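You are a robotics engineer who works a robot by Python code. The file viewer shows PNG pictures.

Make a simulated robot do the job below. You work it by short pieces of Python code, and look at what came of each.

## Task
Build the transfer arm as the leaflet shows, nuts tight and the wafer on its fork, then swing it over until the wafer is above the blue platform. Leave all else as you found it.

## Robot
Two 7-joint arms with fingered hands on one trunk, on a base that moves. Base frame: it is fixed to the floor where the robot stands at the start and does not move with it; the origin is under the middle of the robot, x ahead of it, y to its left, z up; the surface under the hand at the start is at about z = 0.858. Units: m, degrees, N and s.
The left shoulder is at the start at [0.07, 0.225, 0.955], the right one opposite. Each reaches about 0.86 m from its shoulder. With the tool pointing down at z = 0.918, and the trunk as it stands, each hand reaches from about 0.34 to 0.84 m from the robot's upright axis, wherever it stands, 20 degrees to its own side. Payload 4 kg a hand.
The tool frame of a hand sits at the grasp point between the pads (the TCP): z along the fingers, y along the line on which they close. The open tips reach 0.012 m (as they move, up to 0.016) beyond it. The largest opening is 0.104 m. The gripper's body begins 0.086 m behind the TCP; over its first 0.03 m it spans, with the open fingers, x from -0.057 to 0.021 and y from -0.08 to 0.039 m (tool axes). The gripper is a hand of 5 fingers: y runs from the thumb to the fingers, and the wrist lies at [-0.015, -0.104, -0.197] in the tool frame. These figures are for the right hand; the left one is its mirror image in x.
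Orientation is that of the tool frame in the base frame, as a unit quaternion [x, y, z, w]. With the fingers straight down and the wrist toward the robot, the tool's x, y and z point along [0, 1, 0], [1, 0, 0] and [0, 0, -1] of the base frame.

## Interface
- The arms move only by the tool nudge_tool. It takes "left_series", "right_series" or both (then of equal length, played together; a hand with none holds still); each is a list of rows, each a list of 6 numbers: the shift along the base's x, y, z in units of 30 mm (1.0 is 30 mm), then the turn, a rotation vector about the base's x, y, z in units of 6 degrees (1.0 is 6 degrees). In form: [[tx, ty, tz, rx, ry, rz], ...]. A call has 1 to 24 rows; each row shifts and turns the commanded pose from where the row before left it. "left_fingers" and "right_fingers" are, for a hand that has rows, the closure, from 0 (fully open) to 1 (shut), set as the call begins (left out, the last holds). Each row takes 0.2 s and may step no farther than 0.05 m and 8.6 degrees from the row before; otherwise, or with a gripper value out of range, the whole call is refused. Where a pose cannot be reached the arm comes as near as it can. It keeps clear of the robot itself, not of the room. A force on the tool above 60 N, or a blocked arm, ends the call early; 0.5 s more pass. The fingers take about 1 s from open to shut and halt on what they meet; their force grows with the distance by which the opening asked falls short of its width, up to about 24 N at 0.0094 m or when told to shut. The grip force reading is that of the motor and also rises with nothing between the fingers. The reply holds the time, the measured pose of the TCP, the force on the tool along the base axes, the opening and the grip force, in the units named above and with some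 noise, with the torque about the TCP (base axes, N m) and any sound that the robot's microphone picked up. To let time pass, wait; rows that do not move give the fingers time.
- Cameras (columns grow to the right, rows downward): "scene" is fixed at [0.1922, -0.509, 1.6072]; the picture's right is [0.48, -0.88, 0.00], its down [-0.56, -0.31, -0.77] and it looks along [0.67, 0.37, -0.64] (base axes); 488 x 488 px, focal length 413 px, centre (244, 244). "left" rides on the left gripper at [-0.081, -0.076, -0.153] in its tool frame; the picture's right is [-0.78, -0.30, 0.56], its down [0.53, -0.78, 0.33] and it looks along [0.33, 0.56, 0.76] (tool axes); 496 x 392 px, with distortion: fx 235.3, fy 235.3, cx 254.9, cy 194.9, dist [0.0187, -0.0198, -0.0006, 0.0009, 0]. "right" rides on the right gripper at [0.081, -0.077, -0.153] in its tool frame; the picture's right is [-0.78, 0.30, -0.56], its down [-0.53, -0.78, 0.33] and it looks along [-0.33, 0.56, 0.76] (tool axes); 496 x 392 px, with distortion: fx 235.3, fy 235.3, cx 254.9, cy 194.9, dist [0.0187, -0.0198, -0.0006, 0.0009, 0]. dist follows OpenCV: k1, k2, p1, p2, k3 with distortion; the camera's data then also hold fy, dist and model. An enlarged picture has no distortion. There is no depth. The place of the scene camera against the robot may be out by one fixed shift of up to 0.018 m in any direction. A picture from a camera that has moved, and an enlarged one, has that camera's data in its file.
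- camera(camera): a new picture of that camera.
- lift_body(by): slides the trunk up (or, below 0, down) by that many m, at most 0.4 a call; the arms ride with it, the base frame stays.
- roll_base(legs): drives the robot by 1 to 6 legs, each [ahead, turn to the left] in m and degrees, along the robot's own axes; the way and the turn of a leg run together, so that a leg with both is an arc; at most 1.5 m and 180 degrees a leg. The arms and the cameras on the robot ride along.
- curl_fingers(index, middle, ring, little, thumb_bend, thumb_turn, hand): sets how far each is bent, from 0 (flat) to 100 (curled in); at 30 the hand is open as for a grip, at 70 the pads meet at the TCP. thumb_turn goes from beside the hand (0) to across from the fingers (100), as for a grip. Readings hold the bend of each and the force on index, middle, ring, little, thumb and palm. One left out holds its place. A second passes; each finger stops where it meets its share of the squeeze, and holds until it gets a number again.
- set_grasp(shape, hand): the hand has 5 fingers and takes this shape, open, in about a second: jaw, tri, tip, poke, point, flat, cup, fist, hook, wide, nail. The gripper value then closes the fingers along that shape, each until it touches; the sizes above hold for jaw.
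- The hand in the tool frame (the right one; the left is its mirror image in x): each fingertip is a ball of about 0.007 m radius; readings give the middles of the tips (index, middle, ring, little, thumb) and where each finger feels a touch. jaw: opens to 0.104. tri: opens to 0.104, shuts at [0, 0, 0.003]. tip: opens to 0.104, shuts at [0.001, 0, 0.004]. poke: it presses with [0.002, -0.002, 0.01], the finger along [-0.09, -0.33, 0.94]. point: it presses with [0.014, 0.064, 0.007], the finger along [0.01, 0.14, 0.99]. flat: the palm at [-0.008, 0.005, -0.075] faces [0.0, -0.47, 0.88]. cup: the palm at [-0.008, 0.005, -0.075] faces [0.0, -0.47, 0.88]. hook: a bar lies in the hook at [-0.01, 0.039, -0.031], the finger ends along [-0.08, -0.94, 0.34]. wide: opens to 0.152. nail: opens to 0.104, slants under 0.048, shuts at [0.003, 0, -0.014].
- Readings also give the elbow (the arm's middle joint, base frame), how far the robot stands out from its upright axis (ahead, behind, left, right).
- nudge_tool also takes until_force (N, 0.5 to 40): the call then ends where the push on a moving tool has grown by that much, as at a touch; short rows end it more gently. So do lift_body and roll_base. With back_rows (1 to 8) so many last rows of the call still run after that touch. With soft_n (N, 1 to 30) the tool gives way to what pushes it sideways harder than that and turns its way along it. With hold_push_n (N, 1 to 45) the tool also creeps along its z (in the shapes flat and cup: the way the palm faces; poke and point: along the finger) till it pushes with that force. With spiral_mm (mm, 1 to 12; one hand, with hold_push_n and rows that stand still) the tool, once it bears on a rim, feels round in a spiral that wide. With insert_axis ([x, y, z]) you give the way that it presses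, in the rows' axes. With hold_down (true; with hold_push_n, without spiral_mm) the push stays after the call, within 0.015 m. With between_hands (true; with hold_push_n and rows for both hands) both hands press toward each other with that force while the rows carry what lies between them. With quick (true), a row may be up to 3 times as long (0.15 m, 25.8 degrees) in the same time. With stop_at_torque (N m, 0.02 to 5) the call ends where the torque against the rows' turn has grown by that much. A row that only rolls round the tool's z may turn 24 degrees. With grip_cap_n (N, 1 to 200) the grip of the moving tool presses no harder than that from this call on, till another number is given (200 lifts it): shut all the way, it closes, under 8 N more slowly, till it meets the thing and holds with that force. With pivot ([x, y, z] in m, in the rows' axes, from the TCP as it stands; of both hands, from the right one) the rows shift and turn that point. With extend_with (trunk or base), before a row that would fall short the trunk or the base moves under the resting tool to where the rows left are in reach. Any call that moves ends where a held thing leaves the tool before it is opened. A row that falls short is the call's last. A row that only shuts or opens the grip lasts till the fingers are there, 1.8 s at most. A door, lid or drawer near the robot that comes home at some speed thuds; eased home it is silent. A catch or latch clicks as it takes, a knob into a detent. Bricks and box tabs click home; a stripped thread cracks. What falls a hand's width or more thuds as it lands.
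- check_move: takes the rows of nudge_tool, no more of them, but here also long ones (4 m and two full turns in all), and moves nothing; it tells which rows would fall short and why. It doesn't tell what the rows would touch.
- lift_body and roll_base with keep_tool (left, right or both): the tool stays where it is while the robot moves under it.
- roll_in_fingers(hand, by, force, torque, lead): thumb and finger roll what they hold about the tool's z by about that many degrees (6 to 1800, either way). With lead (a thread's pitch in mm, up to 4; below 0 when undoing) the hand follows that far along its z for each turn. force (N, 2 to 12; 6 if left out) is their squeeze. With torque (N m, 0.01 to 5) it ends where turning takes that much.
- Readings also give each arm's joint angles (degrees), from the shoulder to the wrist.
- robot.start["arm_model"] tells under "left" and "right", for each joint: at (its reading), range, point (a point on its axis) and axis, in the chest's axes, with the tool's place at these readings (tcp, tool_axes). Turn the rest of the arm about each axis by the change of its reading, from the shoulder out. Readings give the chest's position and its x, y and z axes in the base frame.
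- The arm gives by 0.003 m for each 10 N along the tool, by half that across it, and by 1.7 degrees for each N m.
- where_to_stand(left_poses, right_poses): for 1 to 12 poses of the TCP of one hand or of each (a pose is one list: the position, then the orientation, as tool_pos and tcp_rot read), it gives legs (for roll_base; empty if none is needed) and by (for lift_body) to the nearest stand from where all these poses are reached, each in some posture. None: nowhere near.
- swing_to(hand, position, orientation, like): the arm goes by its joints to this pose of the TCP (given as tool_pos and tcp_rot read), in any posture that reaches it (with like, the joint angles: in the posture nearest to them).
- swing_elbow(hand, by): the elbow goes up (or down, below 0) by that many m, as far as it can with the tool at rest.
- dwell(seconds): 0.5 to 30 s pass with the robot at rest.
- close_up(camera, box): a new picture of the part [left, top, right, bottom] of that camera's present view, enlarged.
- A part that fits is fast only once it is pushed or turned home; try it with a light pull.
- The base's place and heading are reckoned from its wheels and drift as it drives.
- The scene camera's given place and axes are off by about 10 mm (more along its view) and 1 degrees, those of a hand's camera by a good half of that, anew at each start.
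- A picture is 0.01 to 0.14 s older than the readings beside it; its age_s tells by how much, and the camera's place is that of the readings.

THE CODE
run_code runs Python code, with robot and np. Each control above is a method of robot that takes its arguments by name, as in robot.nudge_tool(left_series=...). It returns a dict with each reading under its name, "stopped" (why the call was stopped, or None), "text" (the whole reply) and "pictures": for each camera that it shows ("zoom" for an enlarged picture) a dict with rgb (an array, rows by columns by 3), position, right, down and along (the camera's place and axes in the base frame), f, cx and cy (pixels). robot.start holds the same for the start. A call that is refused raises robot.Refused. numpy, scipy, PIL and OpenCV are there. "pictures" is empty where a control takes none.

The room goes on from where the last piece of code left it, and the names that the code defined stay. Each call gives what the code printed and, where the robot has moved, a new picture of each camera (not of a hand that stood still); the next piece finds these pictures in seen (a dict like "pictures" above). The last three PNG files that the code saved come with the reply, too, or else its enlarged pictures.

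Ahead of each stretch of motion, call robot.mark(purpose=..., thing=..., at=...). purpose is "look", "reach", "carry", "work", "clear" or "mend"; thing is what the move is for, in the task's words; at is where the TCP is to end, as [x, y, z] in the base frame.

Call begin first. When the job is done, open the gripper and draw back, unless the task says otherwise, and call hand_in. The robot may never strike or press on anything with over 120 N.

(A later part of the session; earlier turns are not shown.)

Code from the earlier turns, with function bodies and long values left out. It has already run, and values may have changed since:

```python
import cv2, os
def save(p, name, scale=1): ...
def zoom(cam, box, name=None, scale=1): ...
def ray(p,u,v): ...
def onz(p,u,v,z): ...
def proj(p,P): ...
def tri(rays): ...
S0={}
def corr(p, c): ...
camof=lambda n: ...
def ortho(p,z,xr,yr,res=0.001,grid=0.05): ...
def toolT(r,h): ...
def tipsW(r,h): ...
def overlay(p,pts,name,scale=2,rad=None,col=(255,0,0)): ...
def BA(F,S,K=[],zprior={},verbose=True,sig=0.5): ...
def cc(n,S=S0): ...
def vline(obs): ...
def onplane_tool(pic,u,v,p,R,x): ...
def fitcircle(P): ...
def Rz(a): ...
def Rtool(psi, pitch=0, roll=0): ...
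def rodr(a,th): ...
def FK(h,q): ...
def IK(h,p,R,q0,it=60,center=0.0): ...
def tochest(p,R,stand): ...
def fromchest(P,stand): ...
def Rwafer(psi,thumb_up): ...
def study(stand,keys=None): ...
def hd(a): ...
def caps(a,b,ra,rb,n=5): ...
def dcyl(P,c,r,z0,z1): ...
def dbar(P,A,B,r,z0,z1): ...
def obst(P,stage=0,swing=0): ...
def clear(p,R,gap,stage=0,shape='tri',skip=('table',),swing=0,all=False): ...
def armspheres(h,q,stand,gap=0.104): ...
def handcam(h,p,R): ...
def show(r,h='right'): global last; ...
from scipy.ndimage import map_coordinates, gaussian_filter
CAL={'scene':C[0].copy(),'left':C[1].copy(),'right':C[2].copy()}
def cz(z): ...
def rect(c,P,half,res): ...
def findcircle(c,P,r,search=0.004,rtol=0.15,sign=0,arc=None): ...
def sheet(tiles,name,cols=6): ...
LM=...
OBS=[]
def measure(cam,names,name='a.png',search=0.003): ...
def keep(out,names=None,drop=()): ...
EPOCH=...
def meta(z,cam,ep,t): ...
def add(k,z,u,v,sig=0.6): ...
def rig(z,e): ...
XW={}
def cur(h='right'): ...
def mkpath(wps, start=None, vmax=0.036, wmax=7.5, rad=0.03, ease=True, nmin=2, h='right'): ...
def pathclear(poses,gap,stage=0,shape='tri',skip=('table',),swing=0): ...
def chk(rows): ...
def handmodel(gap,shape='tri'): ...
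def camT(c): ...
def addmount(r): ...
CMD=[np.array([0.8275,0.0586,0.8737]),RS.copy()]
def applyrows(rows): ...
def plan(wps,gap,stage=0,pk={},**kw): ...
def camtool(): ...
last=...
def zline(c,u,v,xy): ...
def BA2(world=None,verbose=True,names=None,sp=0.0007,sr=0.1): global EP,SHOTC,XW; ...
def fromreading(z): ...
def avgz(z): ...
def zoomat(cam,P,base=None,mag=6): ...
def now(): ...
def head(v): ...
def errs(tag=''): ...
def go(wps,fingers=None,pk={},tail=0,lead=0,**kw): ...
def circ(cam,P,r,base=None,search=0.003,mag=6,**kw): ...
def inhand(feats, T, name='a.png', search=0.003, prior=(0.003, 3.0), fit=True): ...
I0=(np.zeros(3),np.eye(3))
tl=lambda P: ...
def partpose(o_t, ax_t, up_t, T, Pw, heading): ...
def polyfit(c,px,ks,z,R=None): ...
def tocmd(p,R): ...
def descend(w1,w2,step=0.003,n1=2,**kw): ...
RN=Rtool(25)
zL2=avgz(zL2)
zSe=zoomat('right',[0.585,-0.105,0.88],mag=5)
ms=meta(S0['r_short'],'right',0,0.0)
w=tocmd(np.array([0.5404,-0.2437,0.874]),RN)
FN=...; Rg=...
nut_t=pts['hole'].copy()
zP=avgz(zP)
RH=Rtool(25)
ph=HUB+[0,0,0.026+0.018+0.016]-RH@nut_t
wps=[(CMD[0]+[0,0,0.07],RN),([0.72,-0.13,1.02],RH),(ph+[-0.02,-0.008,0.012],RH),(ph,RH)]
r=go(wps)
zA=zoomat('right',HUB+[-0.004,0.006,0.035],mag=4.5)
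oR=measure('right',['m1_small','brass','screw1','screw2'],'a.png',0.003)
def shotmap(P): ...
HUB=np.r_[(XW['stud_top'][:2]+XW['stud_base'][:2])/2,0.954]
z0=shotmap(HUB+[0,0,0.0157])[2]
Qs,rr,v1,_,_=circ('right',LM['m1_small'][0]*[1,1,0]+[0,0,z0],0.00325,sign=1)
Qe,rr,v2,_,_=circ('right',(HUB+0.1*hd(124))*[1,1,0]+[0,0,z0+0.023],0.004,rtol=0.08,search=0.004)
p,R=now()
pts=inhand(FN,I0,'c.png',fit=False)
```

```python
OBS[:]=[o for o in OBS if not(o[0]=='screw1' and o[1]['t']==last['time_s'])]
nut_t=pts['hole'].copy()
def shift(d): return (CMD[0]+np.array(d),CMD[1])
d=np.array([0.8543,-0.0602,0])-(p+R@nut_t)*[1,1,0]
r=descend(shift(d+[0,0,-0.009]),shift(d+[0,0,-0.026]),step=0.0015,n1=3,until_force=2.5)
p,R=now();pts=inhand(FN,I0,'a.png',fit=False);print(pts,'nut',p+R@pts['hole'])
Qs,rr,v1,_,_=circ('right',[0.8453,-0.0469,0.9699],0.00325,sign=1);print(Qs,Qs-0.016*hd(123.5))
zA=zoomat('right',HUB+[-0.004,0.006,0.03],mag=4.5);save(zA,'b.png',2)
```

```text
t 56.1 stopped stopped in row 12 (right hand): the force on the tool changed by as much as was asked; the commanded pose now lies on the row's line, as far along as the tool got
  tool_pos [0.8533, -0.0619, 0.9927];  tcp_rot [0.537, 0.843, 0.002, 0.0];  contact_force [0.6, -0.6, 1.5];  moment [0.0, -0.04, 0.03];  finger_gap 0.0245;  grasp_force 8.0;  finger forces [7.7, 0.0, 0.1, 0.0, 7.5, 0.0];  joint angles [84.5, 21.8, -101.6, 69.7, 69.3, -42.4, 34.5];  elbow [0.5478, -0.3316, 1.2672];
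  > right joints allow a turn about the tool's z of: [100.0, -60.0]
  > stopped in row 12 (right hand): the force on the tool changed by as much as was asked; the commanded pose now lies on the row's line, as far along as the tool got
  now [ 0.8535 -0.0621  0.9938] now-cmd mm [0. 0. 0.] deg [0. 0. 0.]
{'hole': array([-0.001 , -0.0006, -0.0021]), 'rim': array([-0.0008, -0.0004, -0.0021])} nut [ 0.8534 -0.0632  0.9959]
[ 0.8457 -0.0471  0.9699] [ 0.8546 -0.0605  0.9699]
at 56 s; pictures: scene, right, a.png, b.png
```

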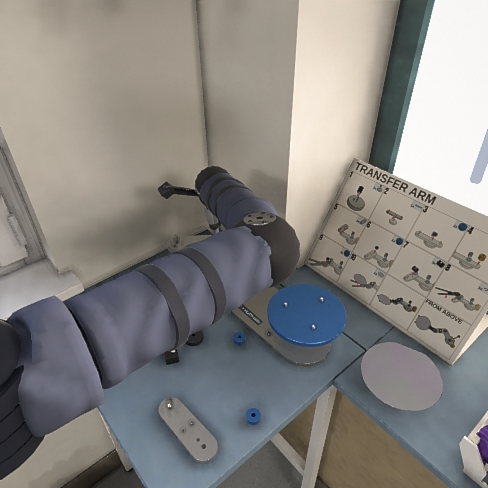

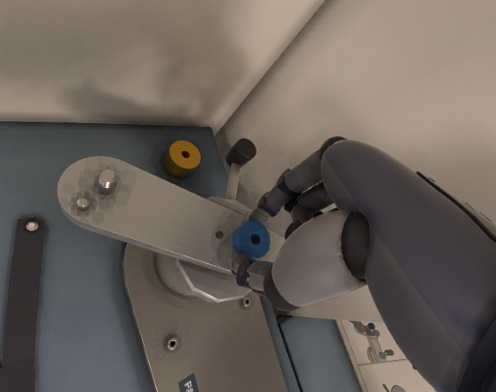

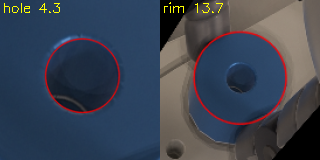

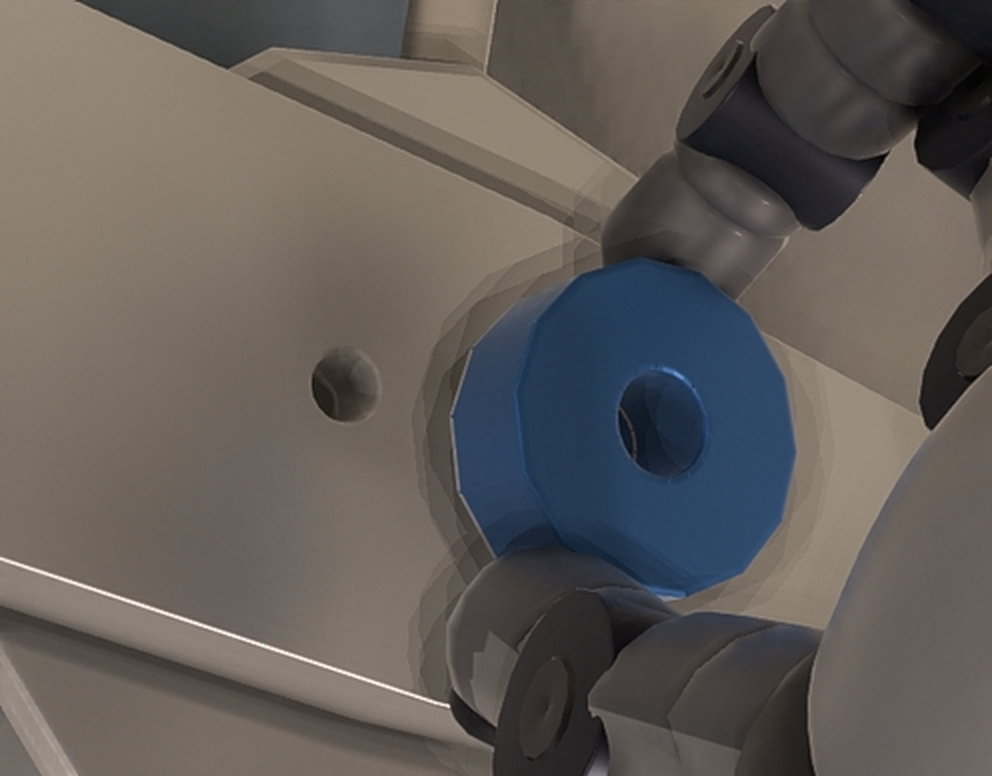

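```python
robot.mark(purpose='mend',thing='first nut, recentred on the stud',at=(CMD[0]+[0.0012,0.0027,0]).tolist())
r=go([shift([0.0003,0.0007,0.002]),shift([0.0012,0.0027,0.002])],pk=dict(vmax=0.002,ease=False),tail=1)
def nutcheck(ref,refr,off,name='a.png'):
    p,R=now();pts=inhand(FN,I0,name,fit=False);N=p+R@pts['hole']
    Qs,rr,v1,_,_=circ('right',ref,refr,sign=1);S=Qs+off
    print('nut',N,'in tool',pts['hole'],'stud',S,'r %.2f'%(rr*1000),'need mm',np.round((S-N)[:2]*1000,2));return (S-N)*[1,1,0]
d=nutcheck([0.8453,-0.0469,0.9699],0.00325,-0.016*hd(123.5))
```

```text
t 56.9 stopped None
  tool_pos [0.8553, -0.0592, 0.9945];  tcp_rot [0.537, 0.843, 0.002, 0.0];  contact_force [-0.2, 0.2, 0.1];  moment [0.0, 0.0, 0.03];  finger_gap 0.0245;  grasp_force 8.4;  finger forces [7.4, 0.0, 0.0, 0.1, 7.4, 0.0];  joint angles [84.6, 21.3, -101.4, 69.3, 69.5, -42.6, 34.4];  elbow [0.5501, -0.3254, 1.2702];
  > right joints allow a turn about the tool's z of: [100.0, -60.0]
  now [ 0.8559 -0.0595  0.9954] now-cmd mm [ 1.2 -0.1 -0.4] deg [-0.02 -0.01  0.  ]
nut [ 0.8557 -0.0605  0.9975] in tool [-0.0008 -0.0007 -0.0021] stud [ 0.8558 -0.061   0.9699] r 3.18 need mm [ 0.08 -0.47]
at 57 s; pictures: scene, right, a.png
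```

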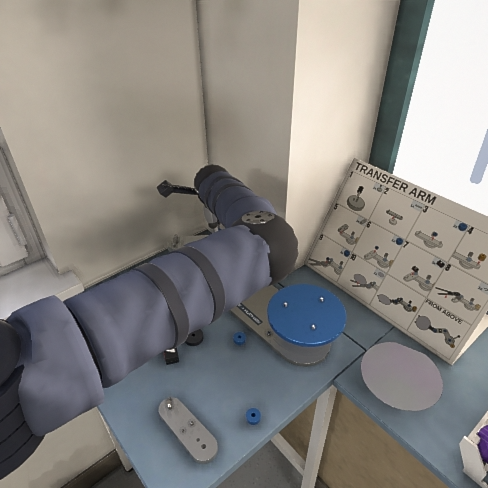

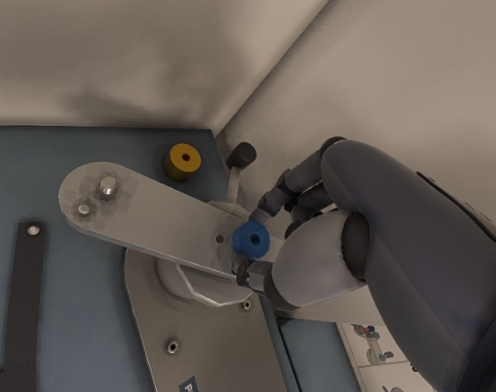

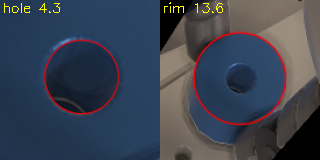

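```python
robot.mark(purpose='carry',thing='first nut onto the hub stud',at=(CMD[0]-[0,0,0.005]).tolist())
r=descend(shift([-0.0001,-0.0003,-0.0005]),shift([-0.0001,-0.0003,-0.012]),step=0.001,n1=1,until_force=3)
d=nutcheck([0.8453,-0.0469,0.9699],0.00325,-0.016*hd(123.5))
zA=zoomat('right',HUB+[-0.004,0.006,0.03],mag=4.5);save(zA,'b.png',2)
```

```text
t 59.6 stopped stopped in row 11 (right hand): the force on the tool changed by as much as was asked; the commanded pose now lies on the row's line, as far along as the tool got
  tool_pos [0.8548, -0.0604, 0.9887];  tcp_rot [0.537, 0.843, 0.002, 0.0];  contact_force [0.3, 0.3, 1.6];  moment [-0.01, 0.03, -0.01];  finger_gap 0.0246;  grasp_force 8.1;  finger forces [7.6, 0.0, 0.0, 0.1, 7.5, 0.0];  joint angles [83.8, 21.1, -101.3, 68.7, 69.1, -42.1, 34.2];  elbow [0.5543, -0.3267, 1.2652];
  > right joints allow a turn about the tool's z of: [90.0, -60.0]
  > stopped in row 11 (right hand): the force on the tool changed by as much as was asked; the commanded pose now lies on the row's line, as far along as the tool got
  now [ 0.8548 -0.0605  0.9892] now-cmd mm [0. 0. 0.] deg [0. 0. 0.]
nut [ 0.8551 -0.0615  0.9912] in tool [-0.0011 -0.0001 -0.0021] stud [ 0.8545 -0.061   0.9699] r 3.19 need mm [-0.63  0.43]
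at 60 s; pictures: scene, right, a.png, b.png
```

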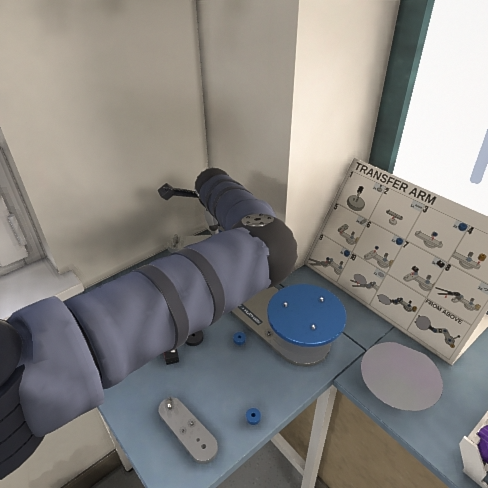

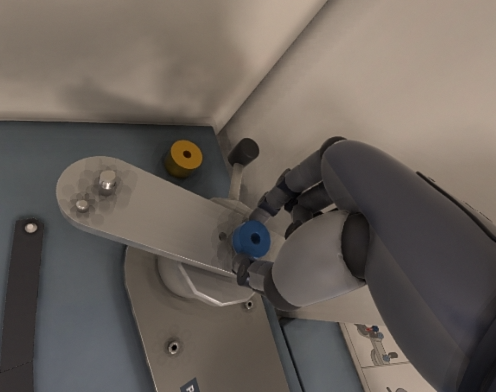

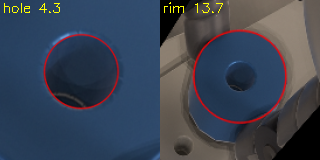

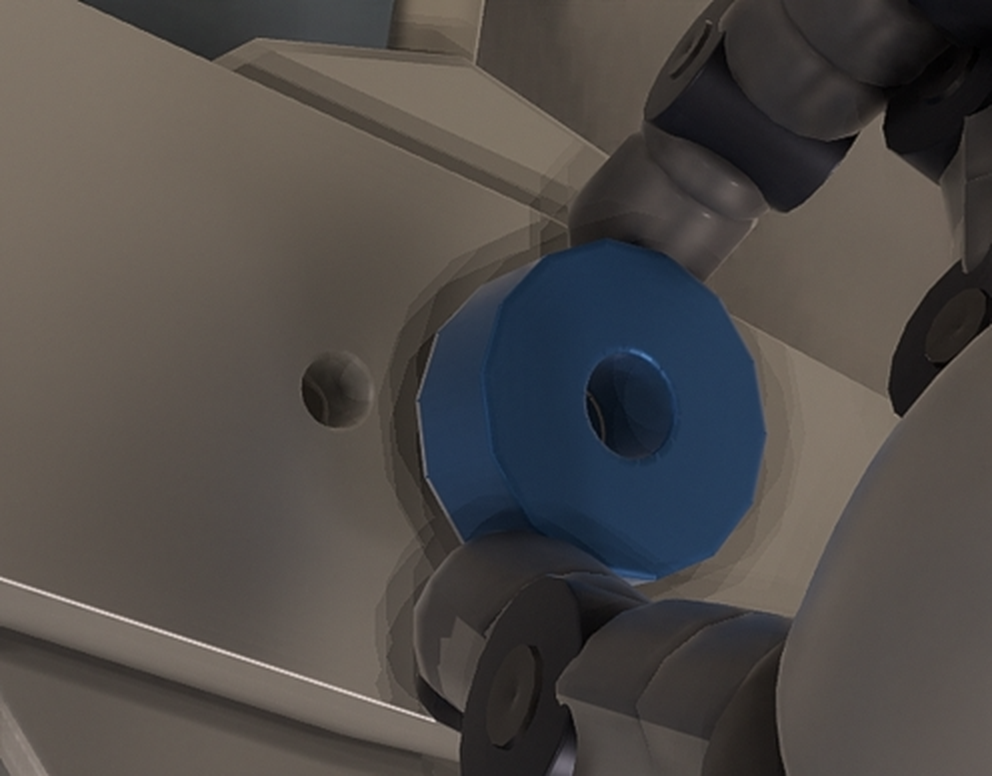

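```python
robot.mark(purpose='work',thing='first nut, screwed tight',at=(CMD[0]-[0,0,0.005]).tolist())
r=robot.roll_in_fingers(hand='right',by=720,force=6,torque=0.15,lead=1.25);show(r);print(r['right_fingertips']);errs()
zA=zoomat('right',HUB+[-0.004,0.006,0.03],mag=4.5);save(zA,'b.png',2)
def nutheight(S,zguess,ref,refr,zref):
    Qs,rr,v1,(o2,d2),_=circ('right',ref,refr,sign=1)
    Q,rr,v2,(o,d),_=circ('right',np.r_[S[:2],zguess],0.00425,sign=1,search=0.004)
    Sx=np.array(S)[:2]+(Qs-ref)[:2]
    s=((Sx-o[:2])@d[:2])/(d[:2]@d[:2]);N=o+s*d
    sheet([v1,v2],'a.png');print('nut top',N,'off axis',np.round((N[:2]-Sx)*1000,2),'above link mm %.2f'%((N[2]-zref)*1000));return N
refH=np.array([0.8453,-0.0469,0.9699])
N=nutheight(refH-0.016*hd(123.5),0.989,refH,0.00325,0.9699)
```

```text
t 93.7 stopped None
  tool_pos [0.8547, -0.06, 0.9855];  tcp_rot [0.537, 0.843, 0.002, 0.0];  contact_force [-0.2, 0.7, -0.3];  moment [0.0, 0.0, -0.01];  finger_gap 0.0318;  grasp_force 0.1;  finger forces [0.0, 0.1, 0.1, 0.1, 0.1, 0.1];  joint angles [83.5, 21.2, -101.4, 68.7, 68.7, -41.9, 34.4];  elbow [0.5523, -0.328, 1.2637];
  > fingers rolled: 722.0
  > strokes: 17
[[0.0047, 0.0224, 0.004], [-0.0091, -0.0031, -0.0515], [-0.0253, -0.0044, -0.0591], [-0.0362, -0.0077, -0.0655], [-0.0048, -0.0238, 0.0029]]
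  now [ 0.8544 -0.0599  0.9863] now-cmd mm [-0.3  0.6 -2.9] deg [0.07 0.   0.04]
nut top [ 0.8546 -0.0603  0.9889] off axis [-0.05 -0.12] above link mm 19.03
at 94 s; pictures: scene, right, b.png, a.png
```

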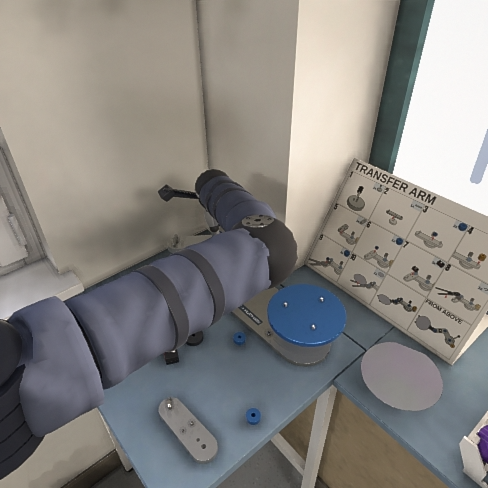

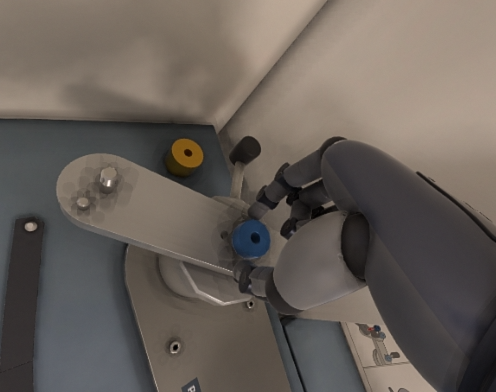

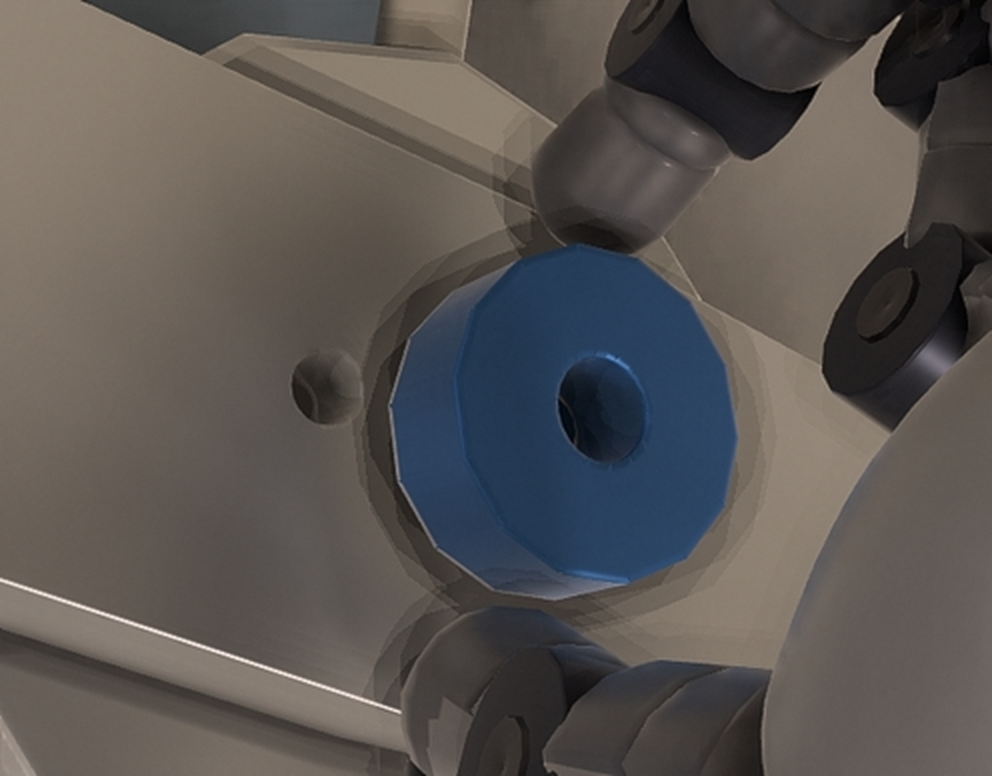

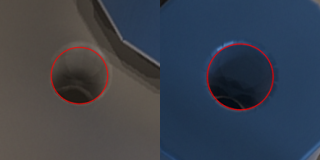

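```python
r=robot.roll_in_fingers(hand='right',by=1080,force=8,torque=0.25,lead=1.25);show(r);print(r['right_fingertips']);errs()
zA=zoomat('right',HUB+[-0.004,0.006,0.03],mag=4.5);save(zA,'b.png',2)
N=nutheight(refH-0.016*hd(123.5),0.987,refH,0.00325,0.9699)
```

```text
t 162.1 stopped None
  tool_pos [0.8453, -0.0607, 0.9802];  tcp_rot [0.928, 0.373, 0.0, -0.001];  contact_force [-0.5, -0.3, 0.1];  moment [0.0, -0.01, 0.01];  finger_gap 0.0533;  grasp_force 0.0;  finger forces [0.5, 0.1, 0.0, 0.0, 0.1, 0.0];  joint angles [68.0, 2.0, -72.0, 55.2, 25.5, -93.8, 94.1];  elbow [0.5462, -0.2196, 1.183];
  > fingers rolled: 717.0
  > strokes: 15
[[-0.0009, 0.0344, 0.0037], [-0.0093, -0.0041, -0.0471], [-0.0248, -0.0077, -0.0555], [-0.0367, -0.0091, -0.0612], [-0.0002, -0.034, 0.003]]
  now [ 0.846  -0.0615  0.9811] now-cmd mm [-8.8 -1.  -8.1] deg [ -0.04   0.32 -71.15]
nut top [ 0.8548 -0.061   0.9876] off axis [-0.06 -0.  ] above link mm 17.74
at 162 s; pictures: scene, right, b.png, a.png
```

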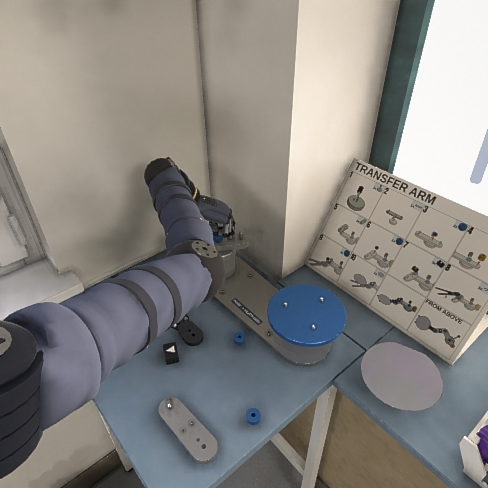

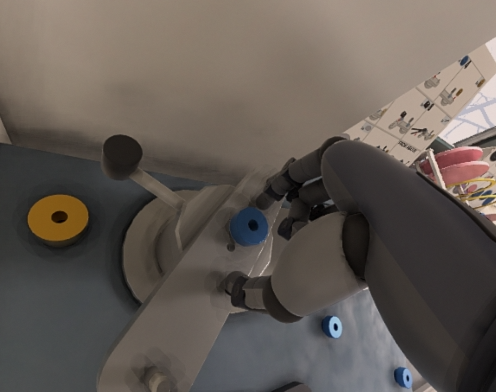

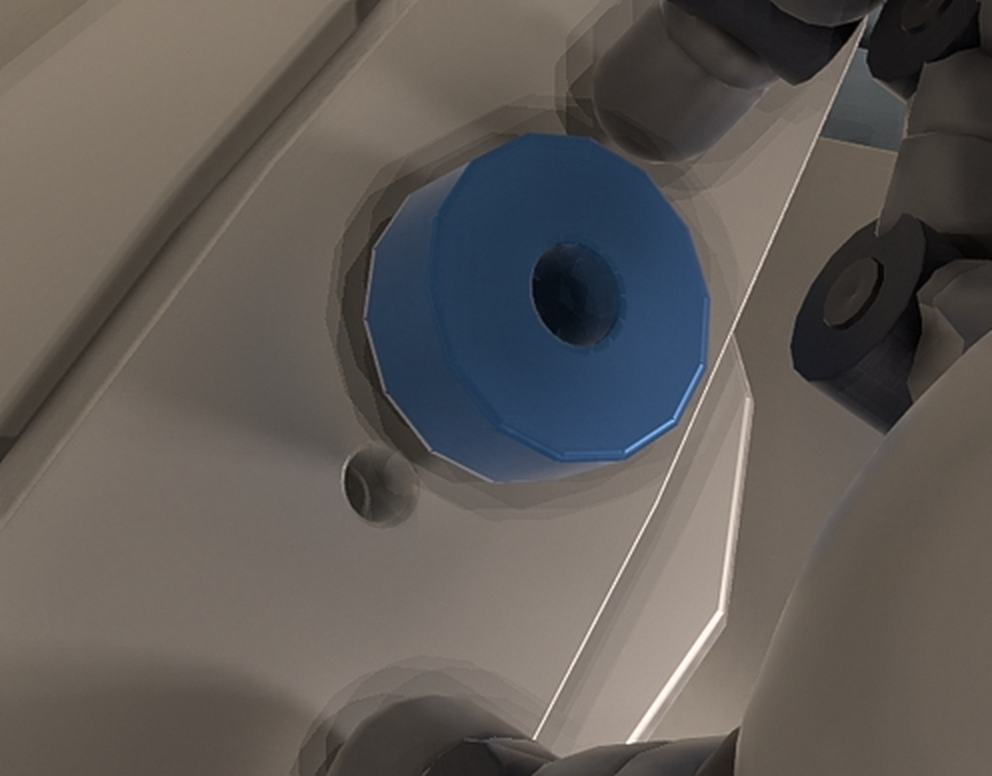

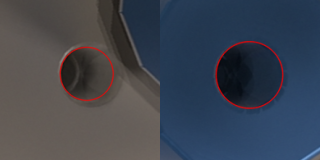

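```python
print(r['text']);print({k:v for k,v in r.items() if not k.startswith(('left_','right_')) and k not in('text','pictures')})
print(clear(*now(),0.053,1,'tip',all=True))
```

```text
time_s: 162.1
left_tool_pos: [0.6785, -0.0499, 1.5457]
left_tcp_rot: [0.808, 0.579, 0.114, 0.01]
left_contact_force: [0.1, 0.1, 0.1]
left_mean force: [-0.04, -0.06, 0.13]
left_moment: [0.02, 0.0, -0.01]
left_finger_gap: 0.1036
left_grasp_force: 0.0
left_shape: jaw
left_bend: [30.0, 30.0, 30.0, 30.0, 30.0, 97.0]
left_finger forces: [0.0, 0.0, 0.0, 0.0, 0.0, 0.0]
left_fingertips: [[-0.0057, 0.058, 0.0023], [0.0111, 0.0587, 0.0047], [0.028, 0.0599, 0.0005], [0.0427, 0.0568, -0.0189], [0.0002, -0.059, 0.0024]]
left_joint angles: [140.1, 2.6, -82.6, 58.0, 92.7, -93.7, 36.4]
left_elbow: [0.449, 0.2218, 1.5567]
right_tool_pos: [0.8453, -0.0607, 0.9802]
right_tcp_rot: [0.928, 0.373, 0.0, -0.001]
right_contact_force: [-0.5, -0.3, 0.1]
right_mean force: [-0.61, -0.37, 0.65]
right_moment: [0.0, -0.01, 0.01]
right_finger_gap: 0.0533
right_grasp_force: 0.0
right_shape: tip
right_bend: [49.0, 93.0, 95.0, 97.0, 50.0, 100.0]
right_finger forces: [0.5, 0.1, 0.0, 0.0, 0.1, 0.0]
right_fingertips: [[-0.0009, 0.0344, 0.0037], [-0.0093, -0.0041, -0.0471], [-0.0248, -0.0077, -0.0555], [-0.0367, -0.0091, -0.0612], [-0.0002, -0.034, 0.003]]
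right_touch: [[0.0033, 0.0365, 0.0119], -, -, -, -]
right_joint angles: [68.0, 2.0, -72.0, 55.2, 25.5, -93.8, 94.1]
right_elbow: [0.5462, -0.2196, 1.183]
trunk travel left (down, up): [-0.797, 0.143]
robot x, y, heading: [0.1698, 0.0035, -0.1]
stands out: [0.723, 0.27, 0.308, 0.308]
chest position: [0.1689, -0.0016, 1.3015]
chest axes: [[1.0, -0.0035, -0.0001], [0.0035, 1.0, 0.0], [0.0001, 0.0, 1.0]]
fingers rolled: 717.0
strokes: 15
{'stopped': None, 'time_s': 162.1, 'trunk travel left (down, up)': [-0.797, 0.143], 'robot x, y, heading': [0.1698, 0.0035, -0.1], 'stands out': [0.723, 0.27, 0.308, 0.308], 'chest position': [0.1689, -0.0016, 1.3015], 'chest axes': [[1.0, -0.0035, -0.0001], [0.0035, 1.0, 0.0], [0.0001, 0.0, 1.0]], 'fingers rolled': 717.0, 'strokes': 15}
{'hub': 0.014, 'stud': 0.018, 'knob': 0.029, 'link1': 0.002}
at 162 s; pictures: none, as the robot has not moved
```

```python
CMD[:]=now()
def nutphase(N,name=None):
    z=zoomat('right',N);c=cz(z);Q,rr,_=findcircle(c,N,0.00425,0.003,sign=1)
    res=0.0001;im,n=rect(c,Q,0.018,res);I=gaussian_filter(np.log(im.astype(float)+25),(1.2,1.2,0))
    G=np.sqrt((np.gradient(I,axis=0)**2+np.gradient(I,axis=1)**2).sum(-1))
    th=np.radians(np.arange(0,360,1.0));best=[]
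    for ph_ in np.arange(0,360/14,0.5):
        for R_ in np.arange(0.0136,0.0146,0.0001):
            a=(th-np.radians(ph_))%(2*np.pi/14)-np.pi/14;rad=R_*np.cos(np.pi/14)/np.cos(a)/res
            best.append((np.sqrt(map_coordinates(G,[n-rad*np.cos(th),n-rad*np.sin(th)],order=1)).mean(),ph_,R_))
    b=max(best)
    if name:
        im=np.ascontiguousarray(im)
        for k in range(14): 
            a=np.radians(b[1]+k*360/14);cv2.circle(im,(int(round(n-b[2]/res*np.sin(a))),int(round(n-b[2]/res*np.cos(a)))),2,(255,0,0),1)
        save(im,name)
    return b[1],round(b[2],4)
print('phase',nutphase(N,'a.png'))
p,R=now();tgt=np.r_[N[:2],0.9858]-R@[0,-0.0012,0]
robot.mark(purpose='work',thing='first nut, screwed tight',at=tgt.tolist())
r=go([(p+[0.002,0,0.004],R),(tgt,R)],fingers=0.55,pk=dict(vmax=0.005,ease=False))
r=robot.nudge_tool(right_series=[[0]*6],right_fingers=1.0,grip_cap_n=200);show(r);print(r['right_fingertips']);errs()
print('phase',nutphase(N,'b.png'))
p,R=now();piv=(N-p)*[1,1,0];print(piv)
```

```text
phase (np.float64(20.5), np.float64(0.0138))
t 163.2 stopped None
  tool_pos [0.8553, -0.0602, 0.986];  tcp_rot [0.928, 0.373, -0.001, -0.002];  contact_force [0.2, 0.0, 0.1];  moment [-0.02, 0.0, 0.01];  finger_gap 0.0451;  grasp_force 0.0;  finger forces [0.0, 0.0, 0.0, 0.0, 0.0, 0.0];  joint angles [69.0, 0.8, -71.5, 51.9, 25.7, -92.5, 92.6];  elbow [0.551, -0.2124, 1.1868];
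  > right joints allow a turn about the tool's z of: [20.0, -130.0]
  now [ 0.8557 -0.0606  0.986 ] now-cmd mm [0.1 1.3 0.2] deg [0.03 0.1  0.  ]
t 165.1 stopped None
  tool_pos [0.8551, -0.0606, 0.9857];  tcp_rot [0.928, 0.372, -0.001, -0.001];  contact_force [0.0, 0.0, -0.4];  moment [-0.02, 0.01, 0.0];  finger_gap 0.0219;  grasp_force 23.8;  finger forces [21.1, 0.1, 0.0, 0.0, 21.6, 0.0];  joint angles [69.0, 0.8, -71.6, 51.9, 25.7, -92.5, 92.7];  elbow [0.551, -0.2124, 1.1868];
  > right joints allow a turn about the tool's z of: [20.0, -130.0]
[[-0.0003, 0.0166, 0.0035], [-0.0094, -0.0041, -0.0524], [-0.0243, -0.0071, -0.0606], [-0.0355, -0.0078, -0.0674], [0.0005, -0.0194, 0.0026]]
  now [ 0.8555 -0.061   0.9857] now-cmd mm [-0.1  0.9 -0.1] deg [-0.04  0.06 -0.09]
phase (np.float64(20.5), np.float64(0.0138))
[-0.0007 -0.      0.    ]
at 165 s; pictures: scene, right, a.png, b.png
```

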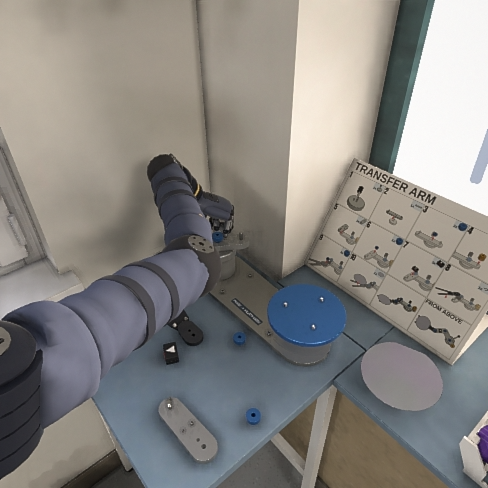

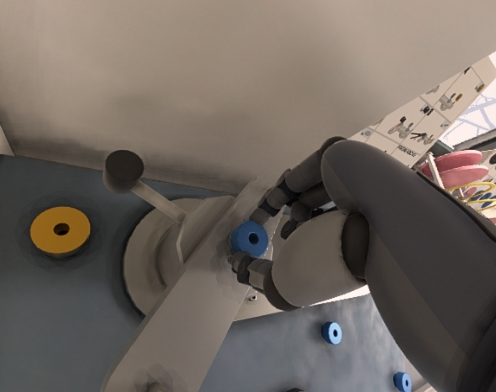

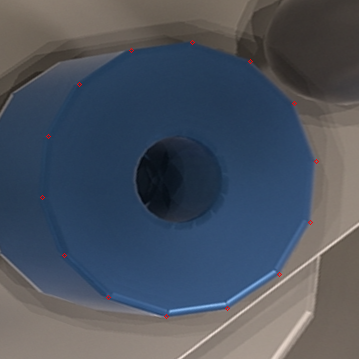

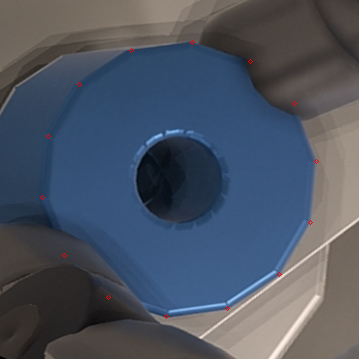

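```python
def twist(deg,n,torque,piv):
    rows=[[0,0,0,0,0,deg/n/6]]*n
    r=robot.nudge_tool(right_series=rows,stop_at_torque=torque,pivot=[float(x) for x in piv]);show(r);CMD[:]=now();print('psi',head(CMD[1][:,1]),r['right_fingertips'][0],r['right_fingertips'][4]);return r
r=twist(-16,10,0.3,piv)
print('phase',nutphase(N,'b.png'))
```

```text
t 168.2 stopped None
  tool_pos [0.8558, -0.0606, 0.9858];  tcp_rot [0.97, 0.241, -0.002, -0.001];  contact_force [-2.7, 0.7, -0.6];  moment [0.03, 0.02, 0.15];  finger_gap 0.022;  grasp_force 23.9;  finger forces [20.9, 0.0, 0.0, 0.0, 23.4, 0.0];  joint angles [74.3, -6.8, -79.6, 35.9, 35.4, -93.9, 104.5];  elbow [0.5541, -0.169, 1.2173];
  > right joints allow a turn about the tool's z of: [10.0, -140.0]
psi -62.07872140083473 [0.0018, 0.0157, 0.0032] [-0.003, -0.0185, 0.0018]
phase (np.float64(20.0), np.float64(0.0139))
at 168 s; pictures: scene, right, b.png
```

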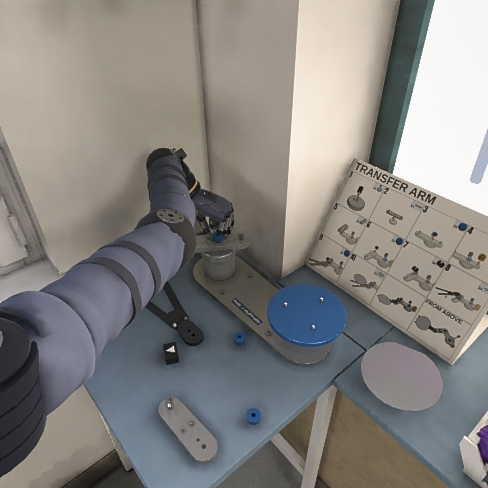

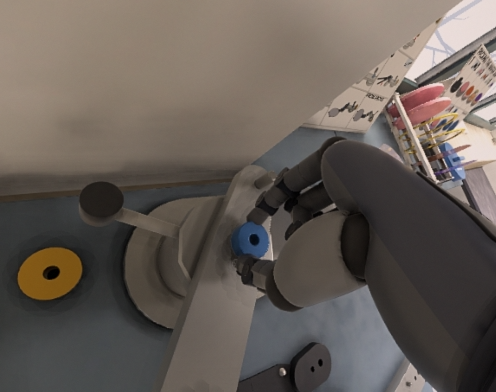

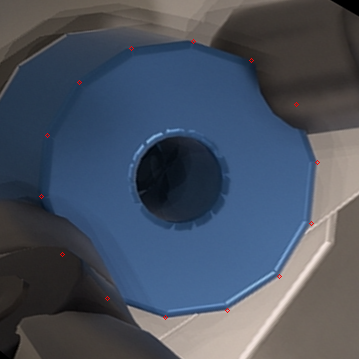

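```python
r=robot.nudge_tool(right_series=[[0]*6],right_fingers=0.56);show(r)
RT=Rtool(45);pT=np.r_[N[:2],0.9858]-RT@[0,-0.0012,0]
wps=[(CMD[0]+[0,0,0.032],Rtool(-52)),(pT+[0,0,0.032],RT)]
plan(wps,0.046,2,shape='tip');print(clear(pT+[0,0,0.032],RT,0.104,2,all=True),clear(pT,RT,0.046,1,all=True))
r=go(wps)
r=robot.set_grasp(shape='tri',hand='right');show(r);errs()
N=nutheight(refH-0.016*hd(123.5),0.987,refH,0.00325,0.9699);print('phase',nutphase(N,'b.png'))
```

```text
t 169.7 stopped None
  tool_pos [0.8561, -0.0623, 0.9868];  tcp_rot [0.971, 0.24, -0.001, -0.001];  contact_force [-0.1, -0.1, 0.8];  moment [0.02, -0.02, 0.01];  finger_gap 0.047;  grasp_force 0.1;  finger forces [0.1, 0.0, 0.0, 0.0, 0.0, 0.0];  joint angles [74.4, -6.9, -79.5, 35.6, 35.4, -94.0, 104.5];  elbow [0.5534, -0.1661, 1.2199];
  > right joints allow a turn about the tool's z of: [10.0, -140.0]
(0.0081, 'nut1', 0, 16) every row is in reach
 16
{} {'hub': 0.018, 'stud': 0.017, 'knob': 0.025, 'link1': 0.007}
t 173.7 stopped None
  tool_pos [0.8558, -0.0605, 1.0181];  tcp_rot [0.386, 0.923, 0.003, 0.0];  contact_force [0.0, -0.3, -0.5];  moment [0.0, 0.01, 0.01];  finger_gap 0.047;  grasp_force 0.0;  finger forces [0.0, 0.1, 0.0, 0.0, 0.0, 0.1];  joint angles [75.6, 21.7, -79.3, 63.4, 79.2, -51.6, -5.4];  elbow [0.5441, -0.3326, 1.2269];
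  > right joints allow a turn about the tool's z of: [120.0, -40.0]
  now [ 0.8561 -0.0605  1.0181] now-cmd mm [ 0.5 -0.4  0.3] deg [ 0.23 -0.03 -0.38]
t 174.6 stopped None
  tool_pos [0.8558, -0.0604, 1.0182];  tcp_rot [0.386, 0.923, 0.003, 0.0];  contact_force [-0.4, 0.0, 0.0];  moment [-0.01, 0.02, 0.0];  finger_gap 0.093;  grasp_force 0.0;  finger forces [0.1, 0.1, 0.0, 0.1, 0.1, 0.0];  joint angles [75.6, 21.7, -79.3, 63.4, 79.2, -51.6, -5.4];  elbow [0.5441, -0.3326, 1.2269];
  now [ 0.8561 -0.0604  1.0182] now-cmd mm [ 0.4 -0.3  0.4] deg [ 0.23 -0.03 -0.38]
nut top [ 0.8546 -0.0609  0.9875] off axis [-0.   -0.09] above link mm 17.61
phase (np.float64(20.0), np.float64(0.0139))
at 179 s; pictures: scene, right, a.png, b.png
```

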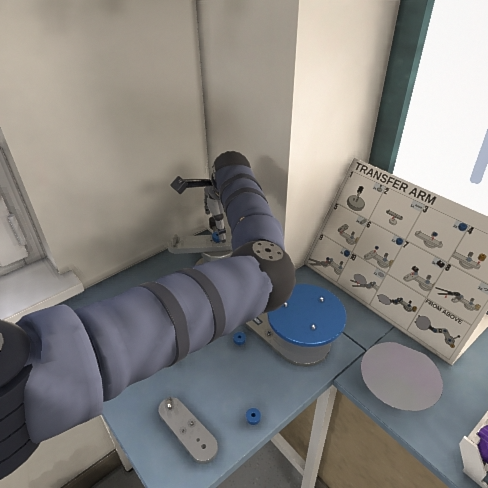

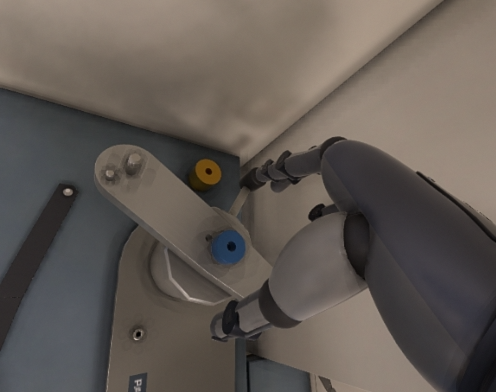

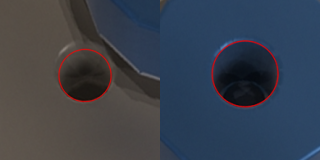

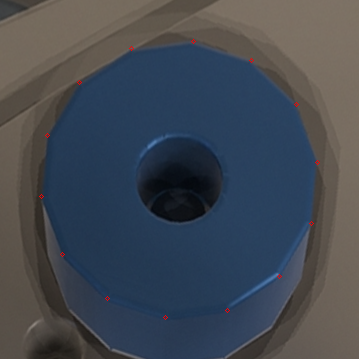

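```python
w=tocmd(np.r_[N[:2],0.9855]-RT@[0,-0.0005,0],RT)
r=go([w],fingers=0.57,pk=dict(vmax=0.012))
r=robot.nudge_tool(right_series=[[0]*6],right_fingers=1.0,grip_cap_n=200);show(r);print(r['right_fingertips']);errs()
print('phase',nutphase(N,'a.png'))
piv=(N-now()[0])*[1,1,0]
r=twist(-30,15,0.35,piv)
print('phase',nutphase(N,'b.png'))
```

```text
t 183.3 stopped None
  tool_pos [0.8552, -0.0571, 0.9853];  tcp_rot [0.382, 0.924, 0.002, -0.002];  contact_force [0.3, 0.7, 0.4];  moment [0.0, -0.01, 0.01];  finger_gap 0.0427;  grasp_force 0.1;  finger forces [0.1, 0.0, 0.0, 0.0, 0.0, 0.0];  joint angles [72.4, 20.7, -79.4, 61.2, 78.4, -48.9, -7.6];  elbow [0.5415, -0.328, 1.2077];
  > right joints allow a turn about the tool's z of: [110.0, -40.0]
  now [ 0.8546 -0.0581  0.9857] now-cmd mm [0.1 2.2 0.5] deg [ 0.44  0.06 -0.26]
t 184.8 stopped None
  tool_pos [0.8554, -0.0568, 0.9857];  tcp_rot [0.382, 0.924, 0.002, -0.002];  contact_force [0.6, 1.1, 0.6];  moment [0.03, 0.01, 0.03];  finger_gap 0.0202;  grasp_force 10.9;  finger forces [1.1, 1.3, 0.0, 0.0, 1.7, 0.0];  joint angles [72.5, 20.6, -79.4, 61.2, 78.4, -48.9, -7.6];  elbow [0.5415, -0.328, 1.2077];
  > right joints allow a turn about the tool's z of: [110.0, -40.0]
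[[0.0095, 0.0139, 0.0044], [-0.0088, 0.0169, 0.0035], [-0.0249, -0.0065, -0.0556], [-0.0355, -0.008, -0.0611], [0.0005, -0.022, 0.0036]]
  now [ 0.8547 -0.0578  0.9861] now-cmd mm [0.3 2.5 1. ] deg [ 0.45  0.04 -0.26]
phase (np.float64(19.5), np.float64(0.0139))
t 189.5 stopped None
  tool_pos [0.8573, -0.0543, 0.9845];  tcp_rot [0.603, 0.797, 0.0, -0.002];  contact_force [4.1, 7.6, -0.8];  moment [0.0, 0.01, 0.07];  finger_gap 0.0158;  grasp_force 23.6;  finger forces [0.0, 9.2, 0.0, 0.0, 0.0, 0.0];  joint angles [73.9, 20.1, -84.3, 69.6, 52.1, -54.9, 42.1];  elbow [0.5434, -0.3214, 1.2135];
  > right joints allow a turn about the tool's z of: [80.0, -70.0]
psi 15.827823729125381 [0.0083, 0.0079, 0.0016] [0.0133, 0.002, -0.0052]
phase (np.float64(20.5), np.float64(0.0136))
at 189 s; pictures: scene, right, left, a.png, b.png
```

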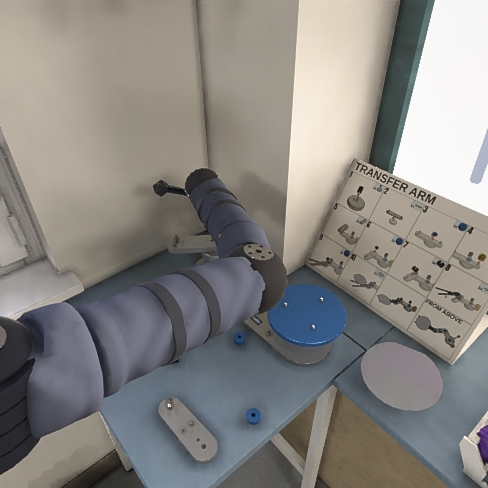

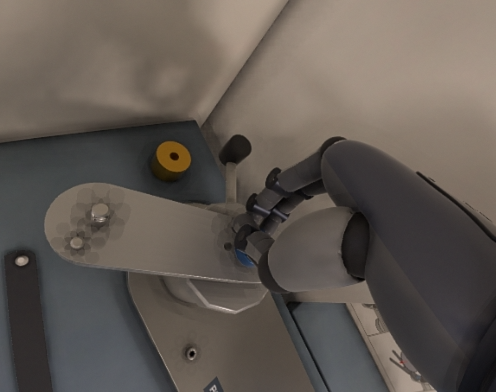

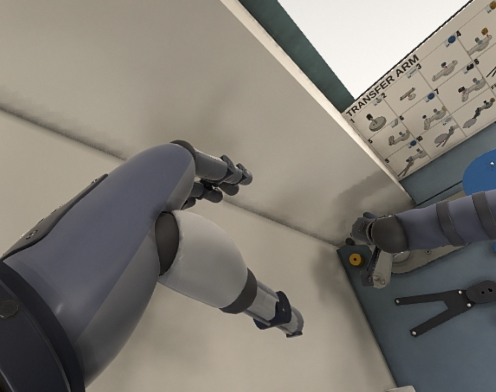

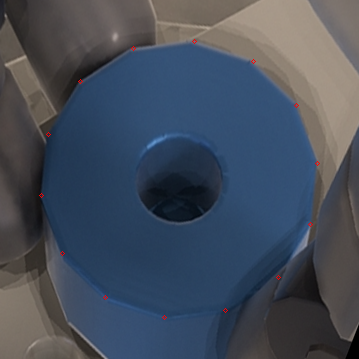

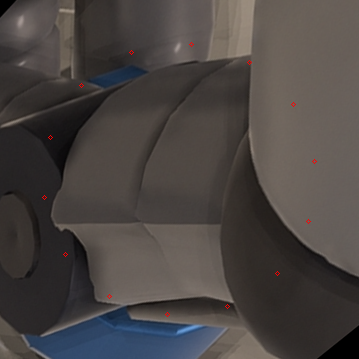

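```python
robot.mark(purpose='mend',thing='grip on the first nut',at=[0.8546,-0.0607,0.985])
r=robot.nudge_tool(right_series=[[0]*6],right_fingers=0.57);show(r);print(r['right_fingertips']);errs()
N=nutheight(refH-0.016*hd(123.5),0.987,refH,0.00325,0.9699);print('phase',nutphase(N,'b.png'))
p,R=now();print('nut in tool',R.T@(N-p))
```

```text
t 191.4 stopped None
  tool_pos [0.8555, -0.0563, 0.9846];  tcp_rot [0.603, 0.797, 0.0, -0.003];  contact_force [0.3, -0.4, -1.2];  moment [0.0, -0.01, 0.0];  finger_gap 0.0444;  grasp_force 0.0;  finger forces [0.0, 0.0, 0.0, 0.0, 0.0, 0.0];  joint angles [73.8, 19.7, -84.2, 69.2, 52.1, -55.1, 41.9];  elbow [0.5407, -0.3191, 1.214];
  > right joints allow a turn about the tool's z of: [80.0, -70.0]
[[0.0089, 0.0295, 0.004], [-0.0096, 0.03, 0.0043], [-0.0254, -0.0064, -0.0554], [-0.037, -0.0083, -0.0623], [-0.0003, -0.0315, 0.0029]]
  now [ 0.8559 -0.0571  0.9855] now-cmd mm [-1.7 -2.4  0.9] deg [ 0.03  0.06 -0.09]
nut top [ 0.8549 -0.0613  0.9872] off axis [-0.05 -0.07] above link mm 17.33
phase (np.float64(6.5), np.float64(0.0139))
nut in tool [-0.0038 -0.0022 -0.0018]
at 191 s; pictures: scene, right, left, a.png, b.png
```

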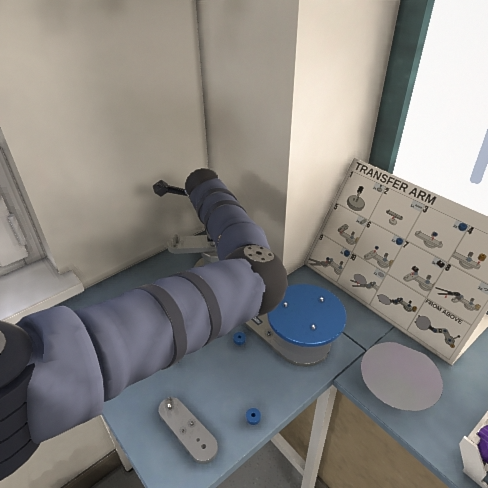

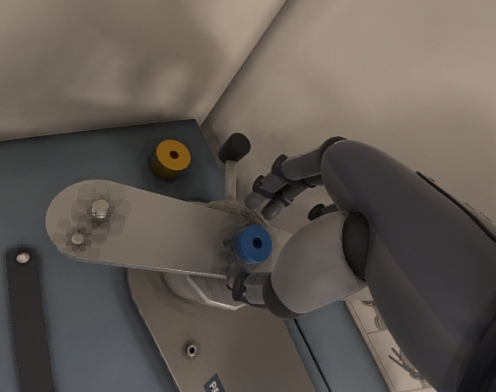

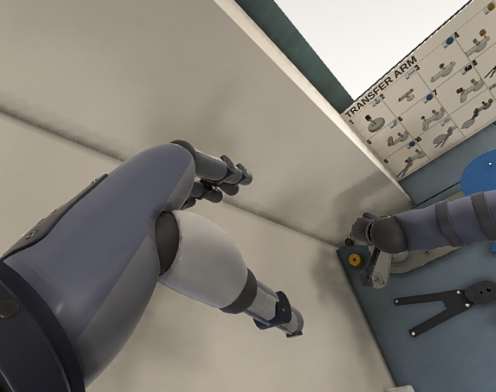

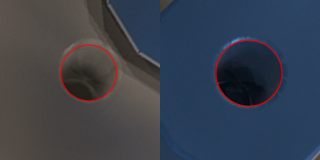

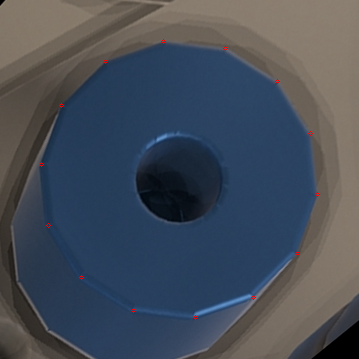

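```python
CMD[:]=now()
def nutin(S=None):
    global N
    p,R=now();z=zoomat('right',N);c=cz(z);Q,rr,vis=findcircle(c,N,0.00425,0.004,sign=1)
    return Q,R.T@(Q-p)
r=go([shift(R@[-0.0038,-0.0017,0])],pk=dict(vmax=0.0025,ease=False),tail=1)
Q,t_=nutin();print(Q,t_)
if abs(t_[0])<0.0012:
    robot.mark(purpose='work',thing='first nut, screwed tight',at=CMD[0].tolist())
    r=robot.nudge_tool(right_series=[[0]*6]*8,right_fingers=1.0,grip_cap_n=200);show(r);print(r['right_fingertips']);errs()
    Q,t_=nutin();print(t_,'phase',nutphase(Q,'a.png'))
    for i in range(2):
        r=twist(-10,5,0.4,(Q-now()[0])*[1,1,0]);Q,t_=nutin();print(t_,'phase',nutphase(Q,'b.png'))
        if r['stopped'] or abs(r['right_fingertips'][4][0])>0.005: break
```

```text
t 193.0 stopped None
  tool_pos [0.8543, -0.0645, 0.9846];  tcp_rot [0.607, 0.795, 0.001, -0.003];  contact_force [-0.1, -0.9, -0.3];  moment [0.0, 0.02, 0.02];  finger_gap 0.0444;  grasp_force 0.0;  finger forces [0.0, 0.0, 0.1, 0.0, 0.0, 0.0];  joint angles [73.6, 20.9, -83.9, 70.0, 52.0, -55.1, 42.0];  elbow [0.5408, -0.3264, 1.2128];
  > right joints allow a turn about the tool's z of: [80.0, -70.0]
  now [ 0.8552 -0.0646  0.9847] now-cmd mm [-0.1 -3.4 -0.8] deg [ 0.05 -0.03 -0.46]
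[ 0.8543 -0.0608  0.9872] [ 0.0039  0.0001 -0.0025]
at 193 s; pictures: scene, right, 409_zoom.png
```

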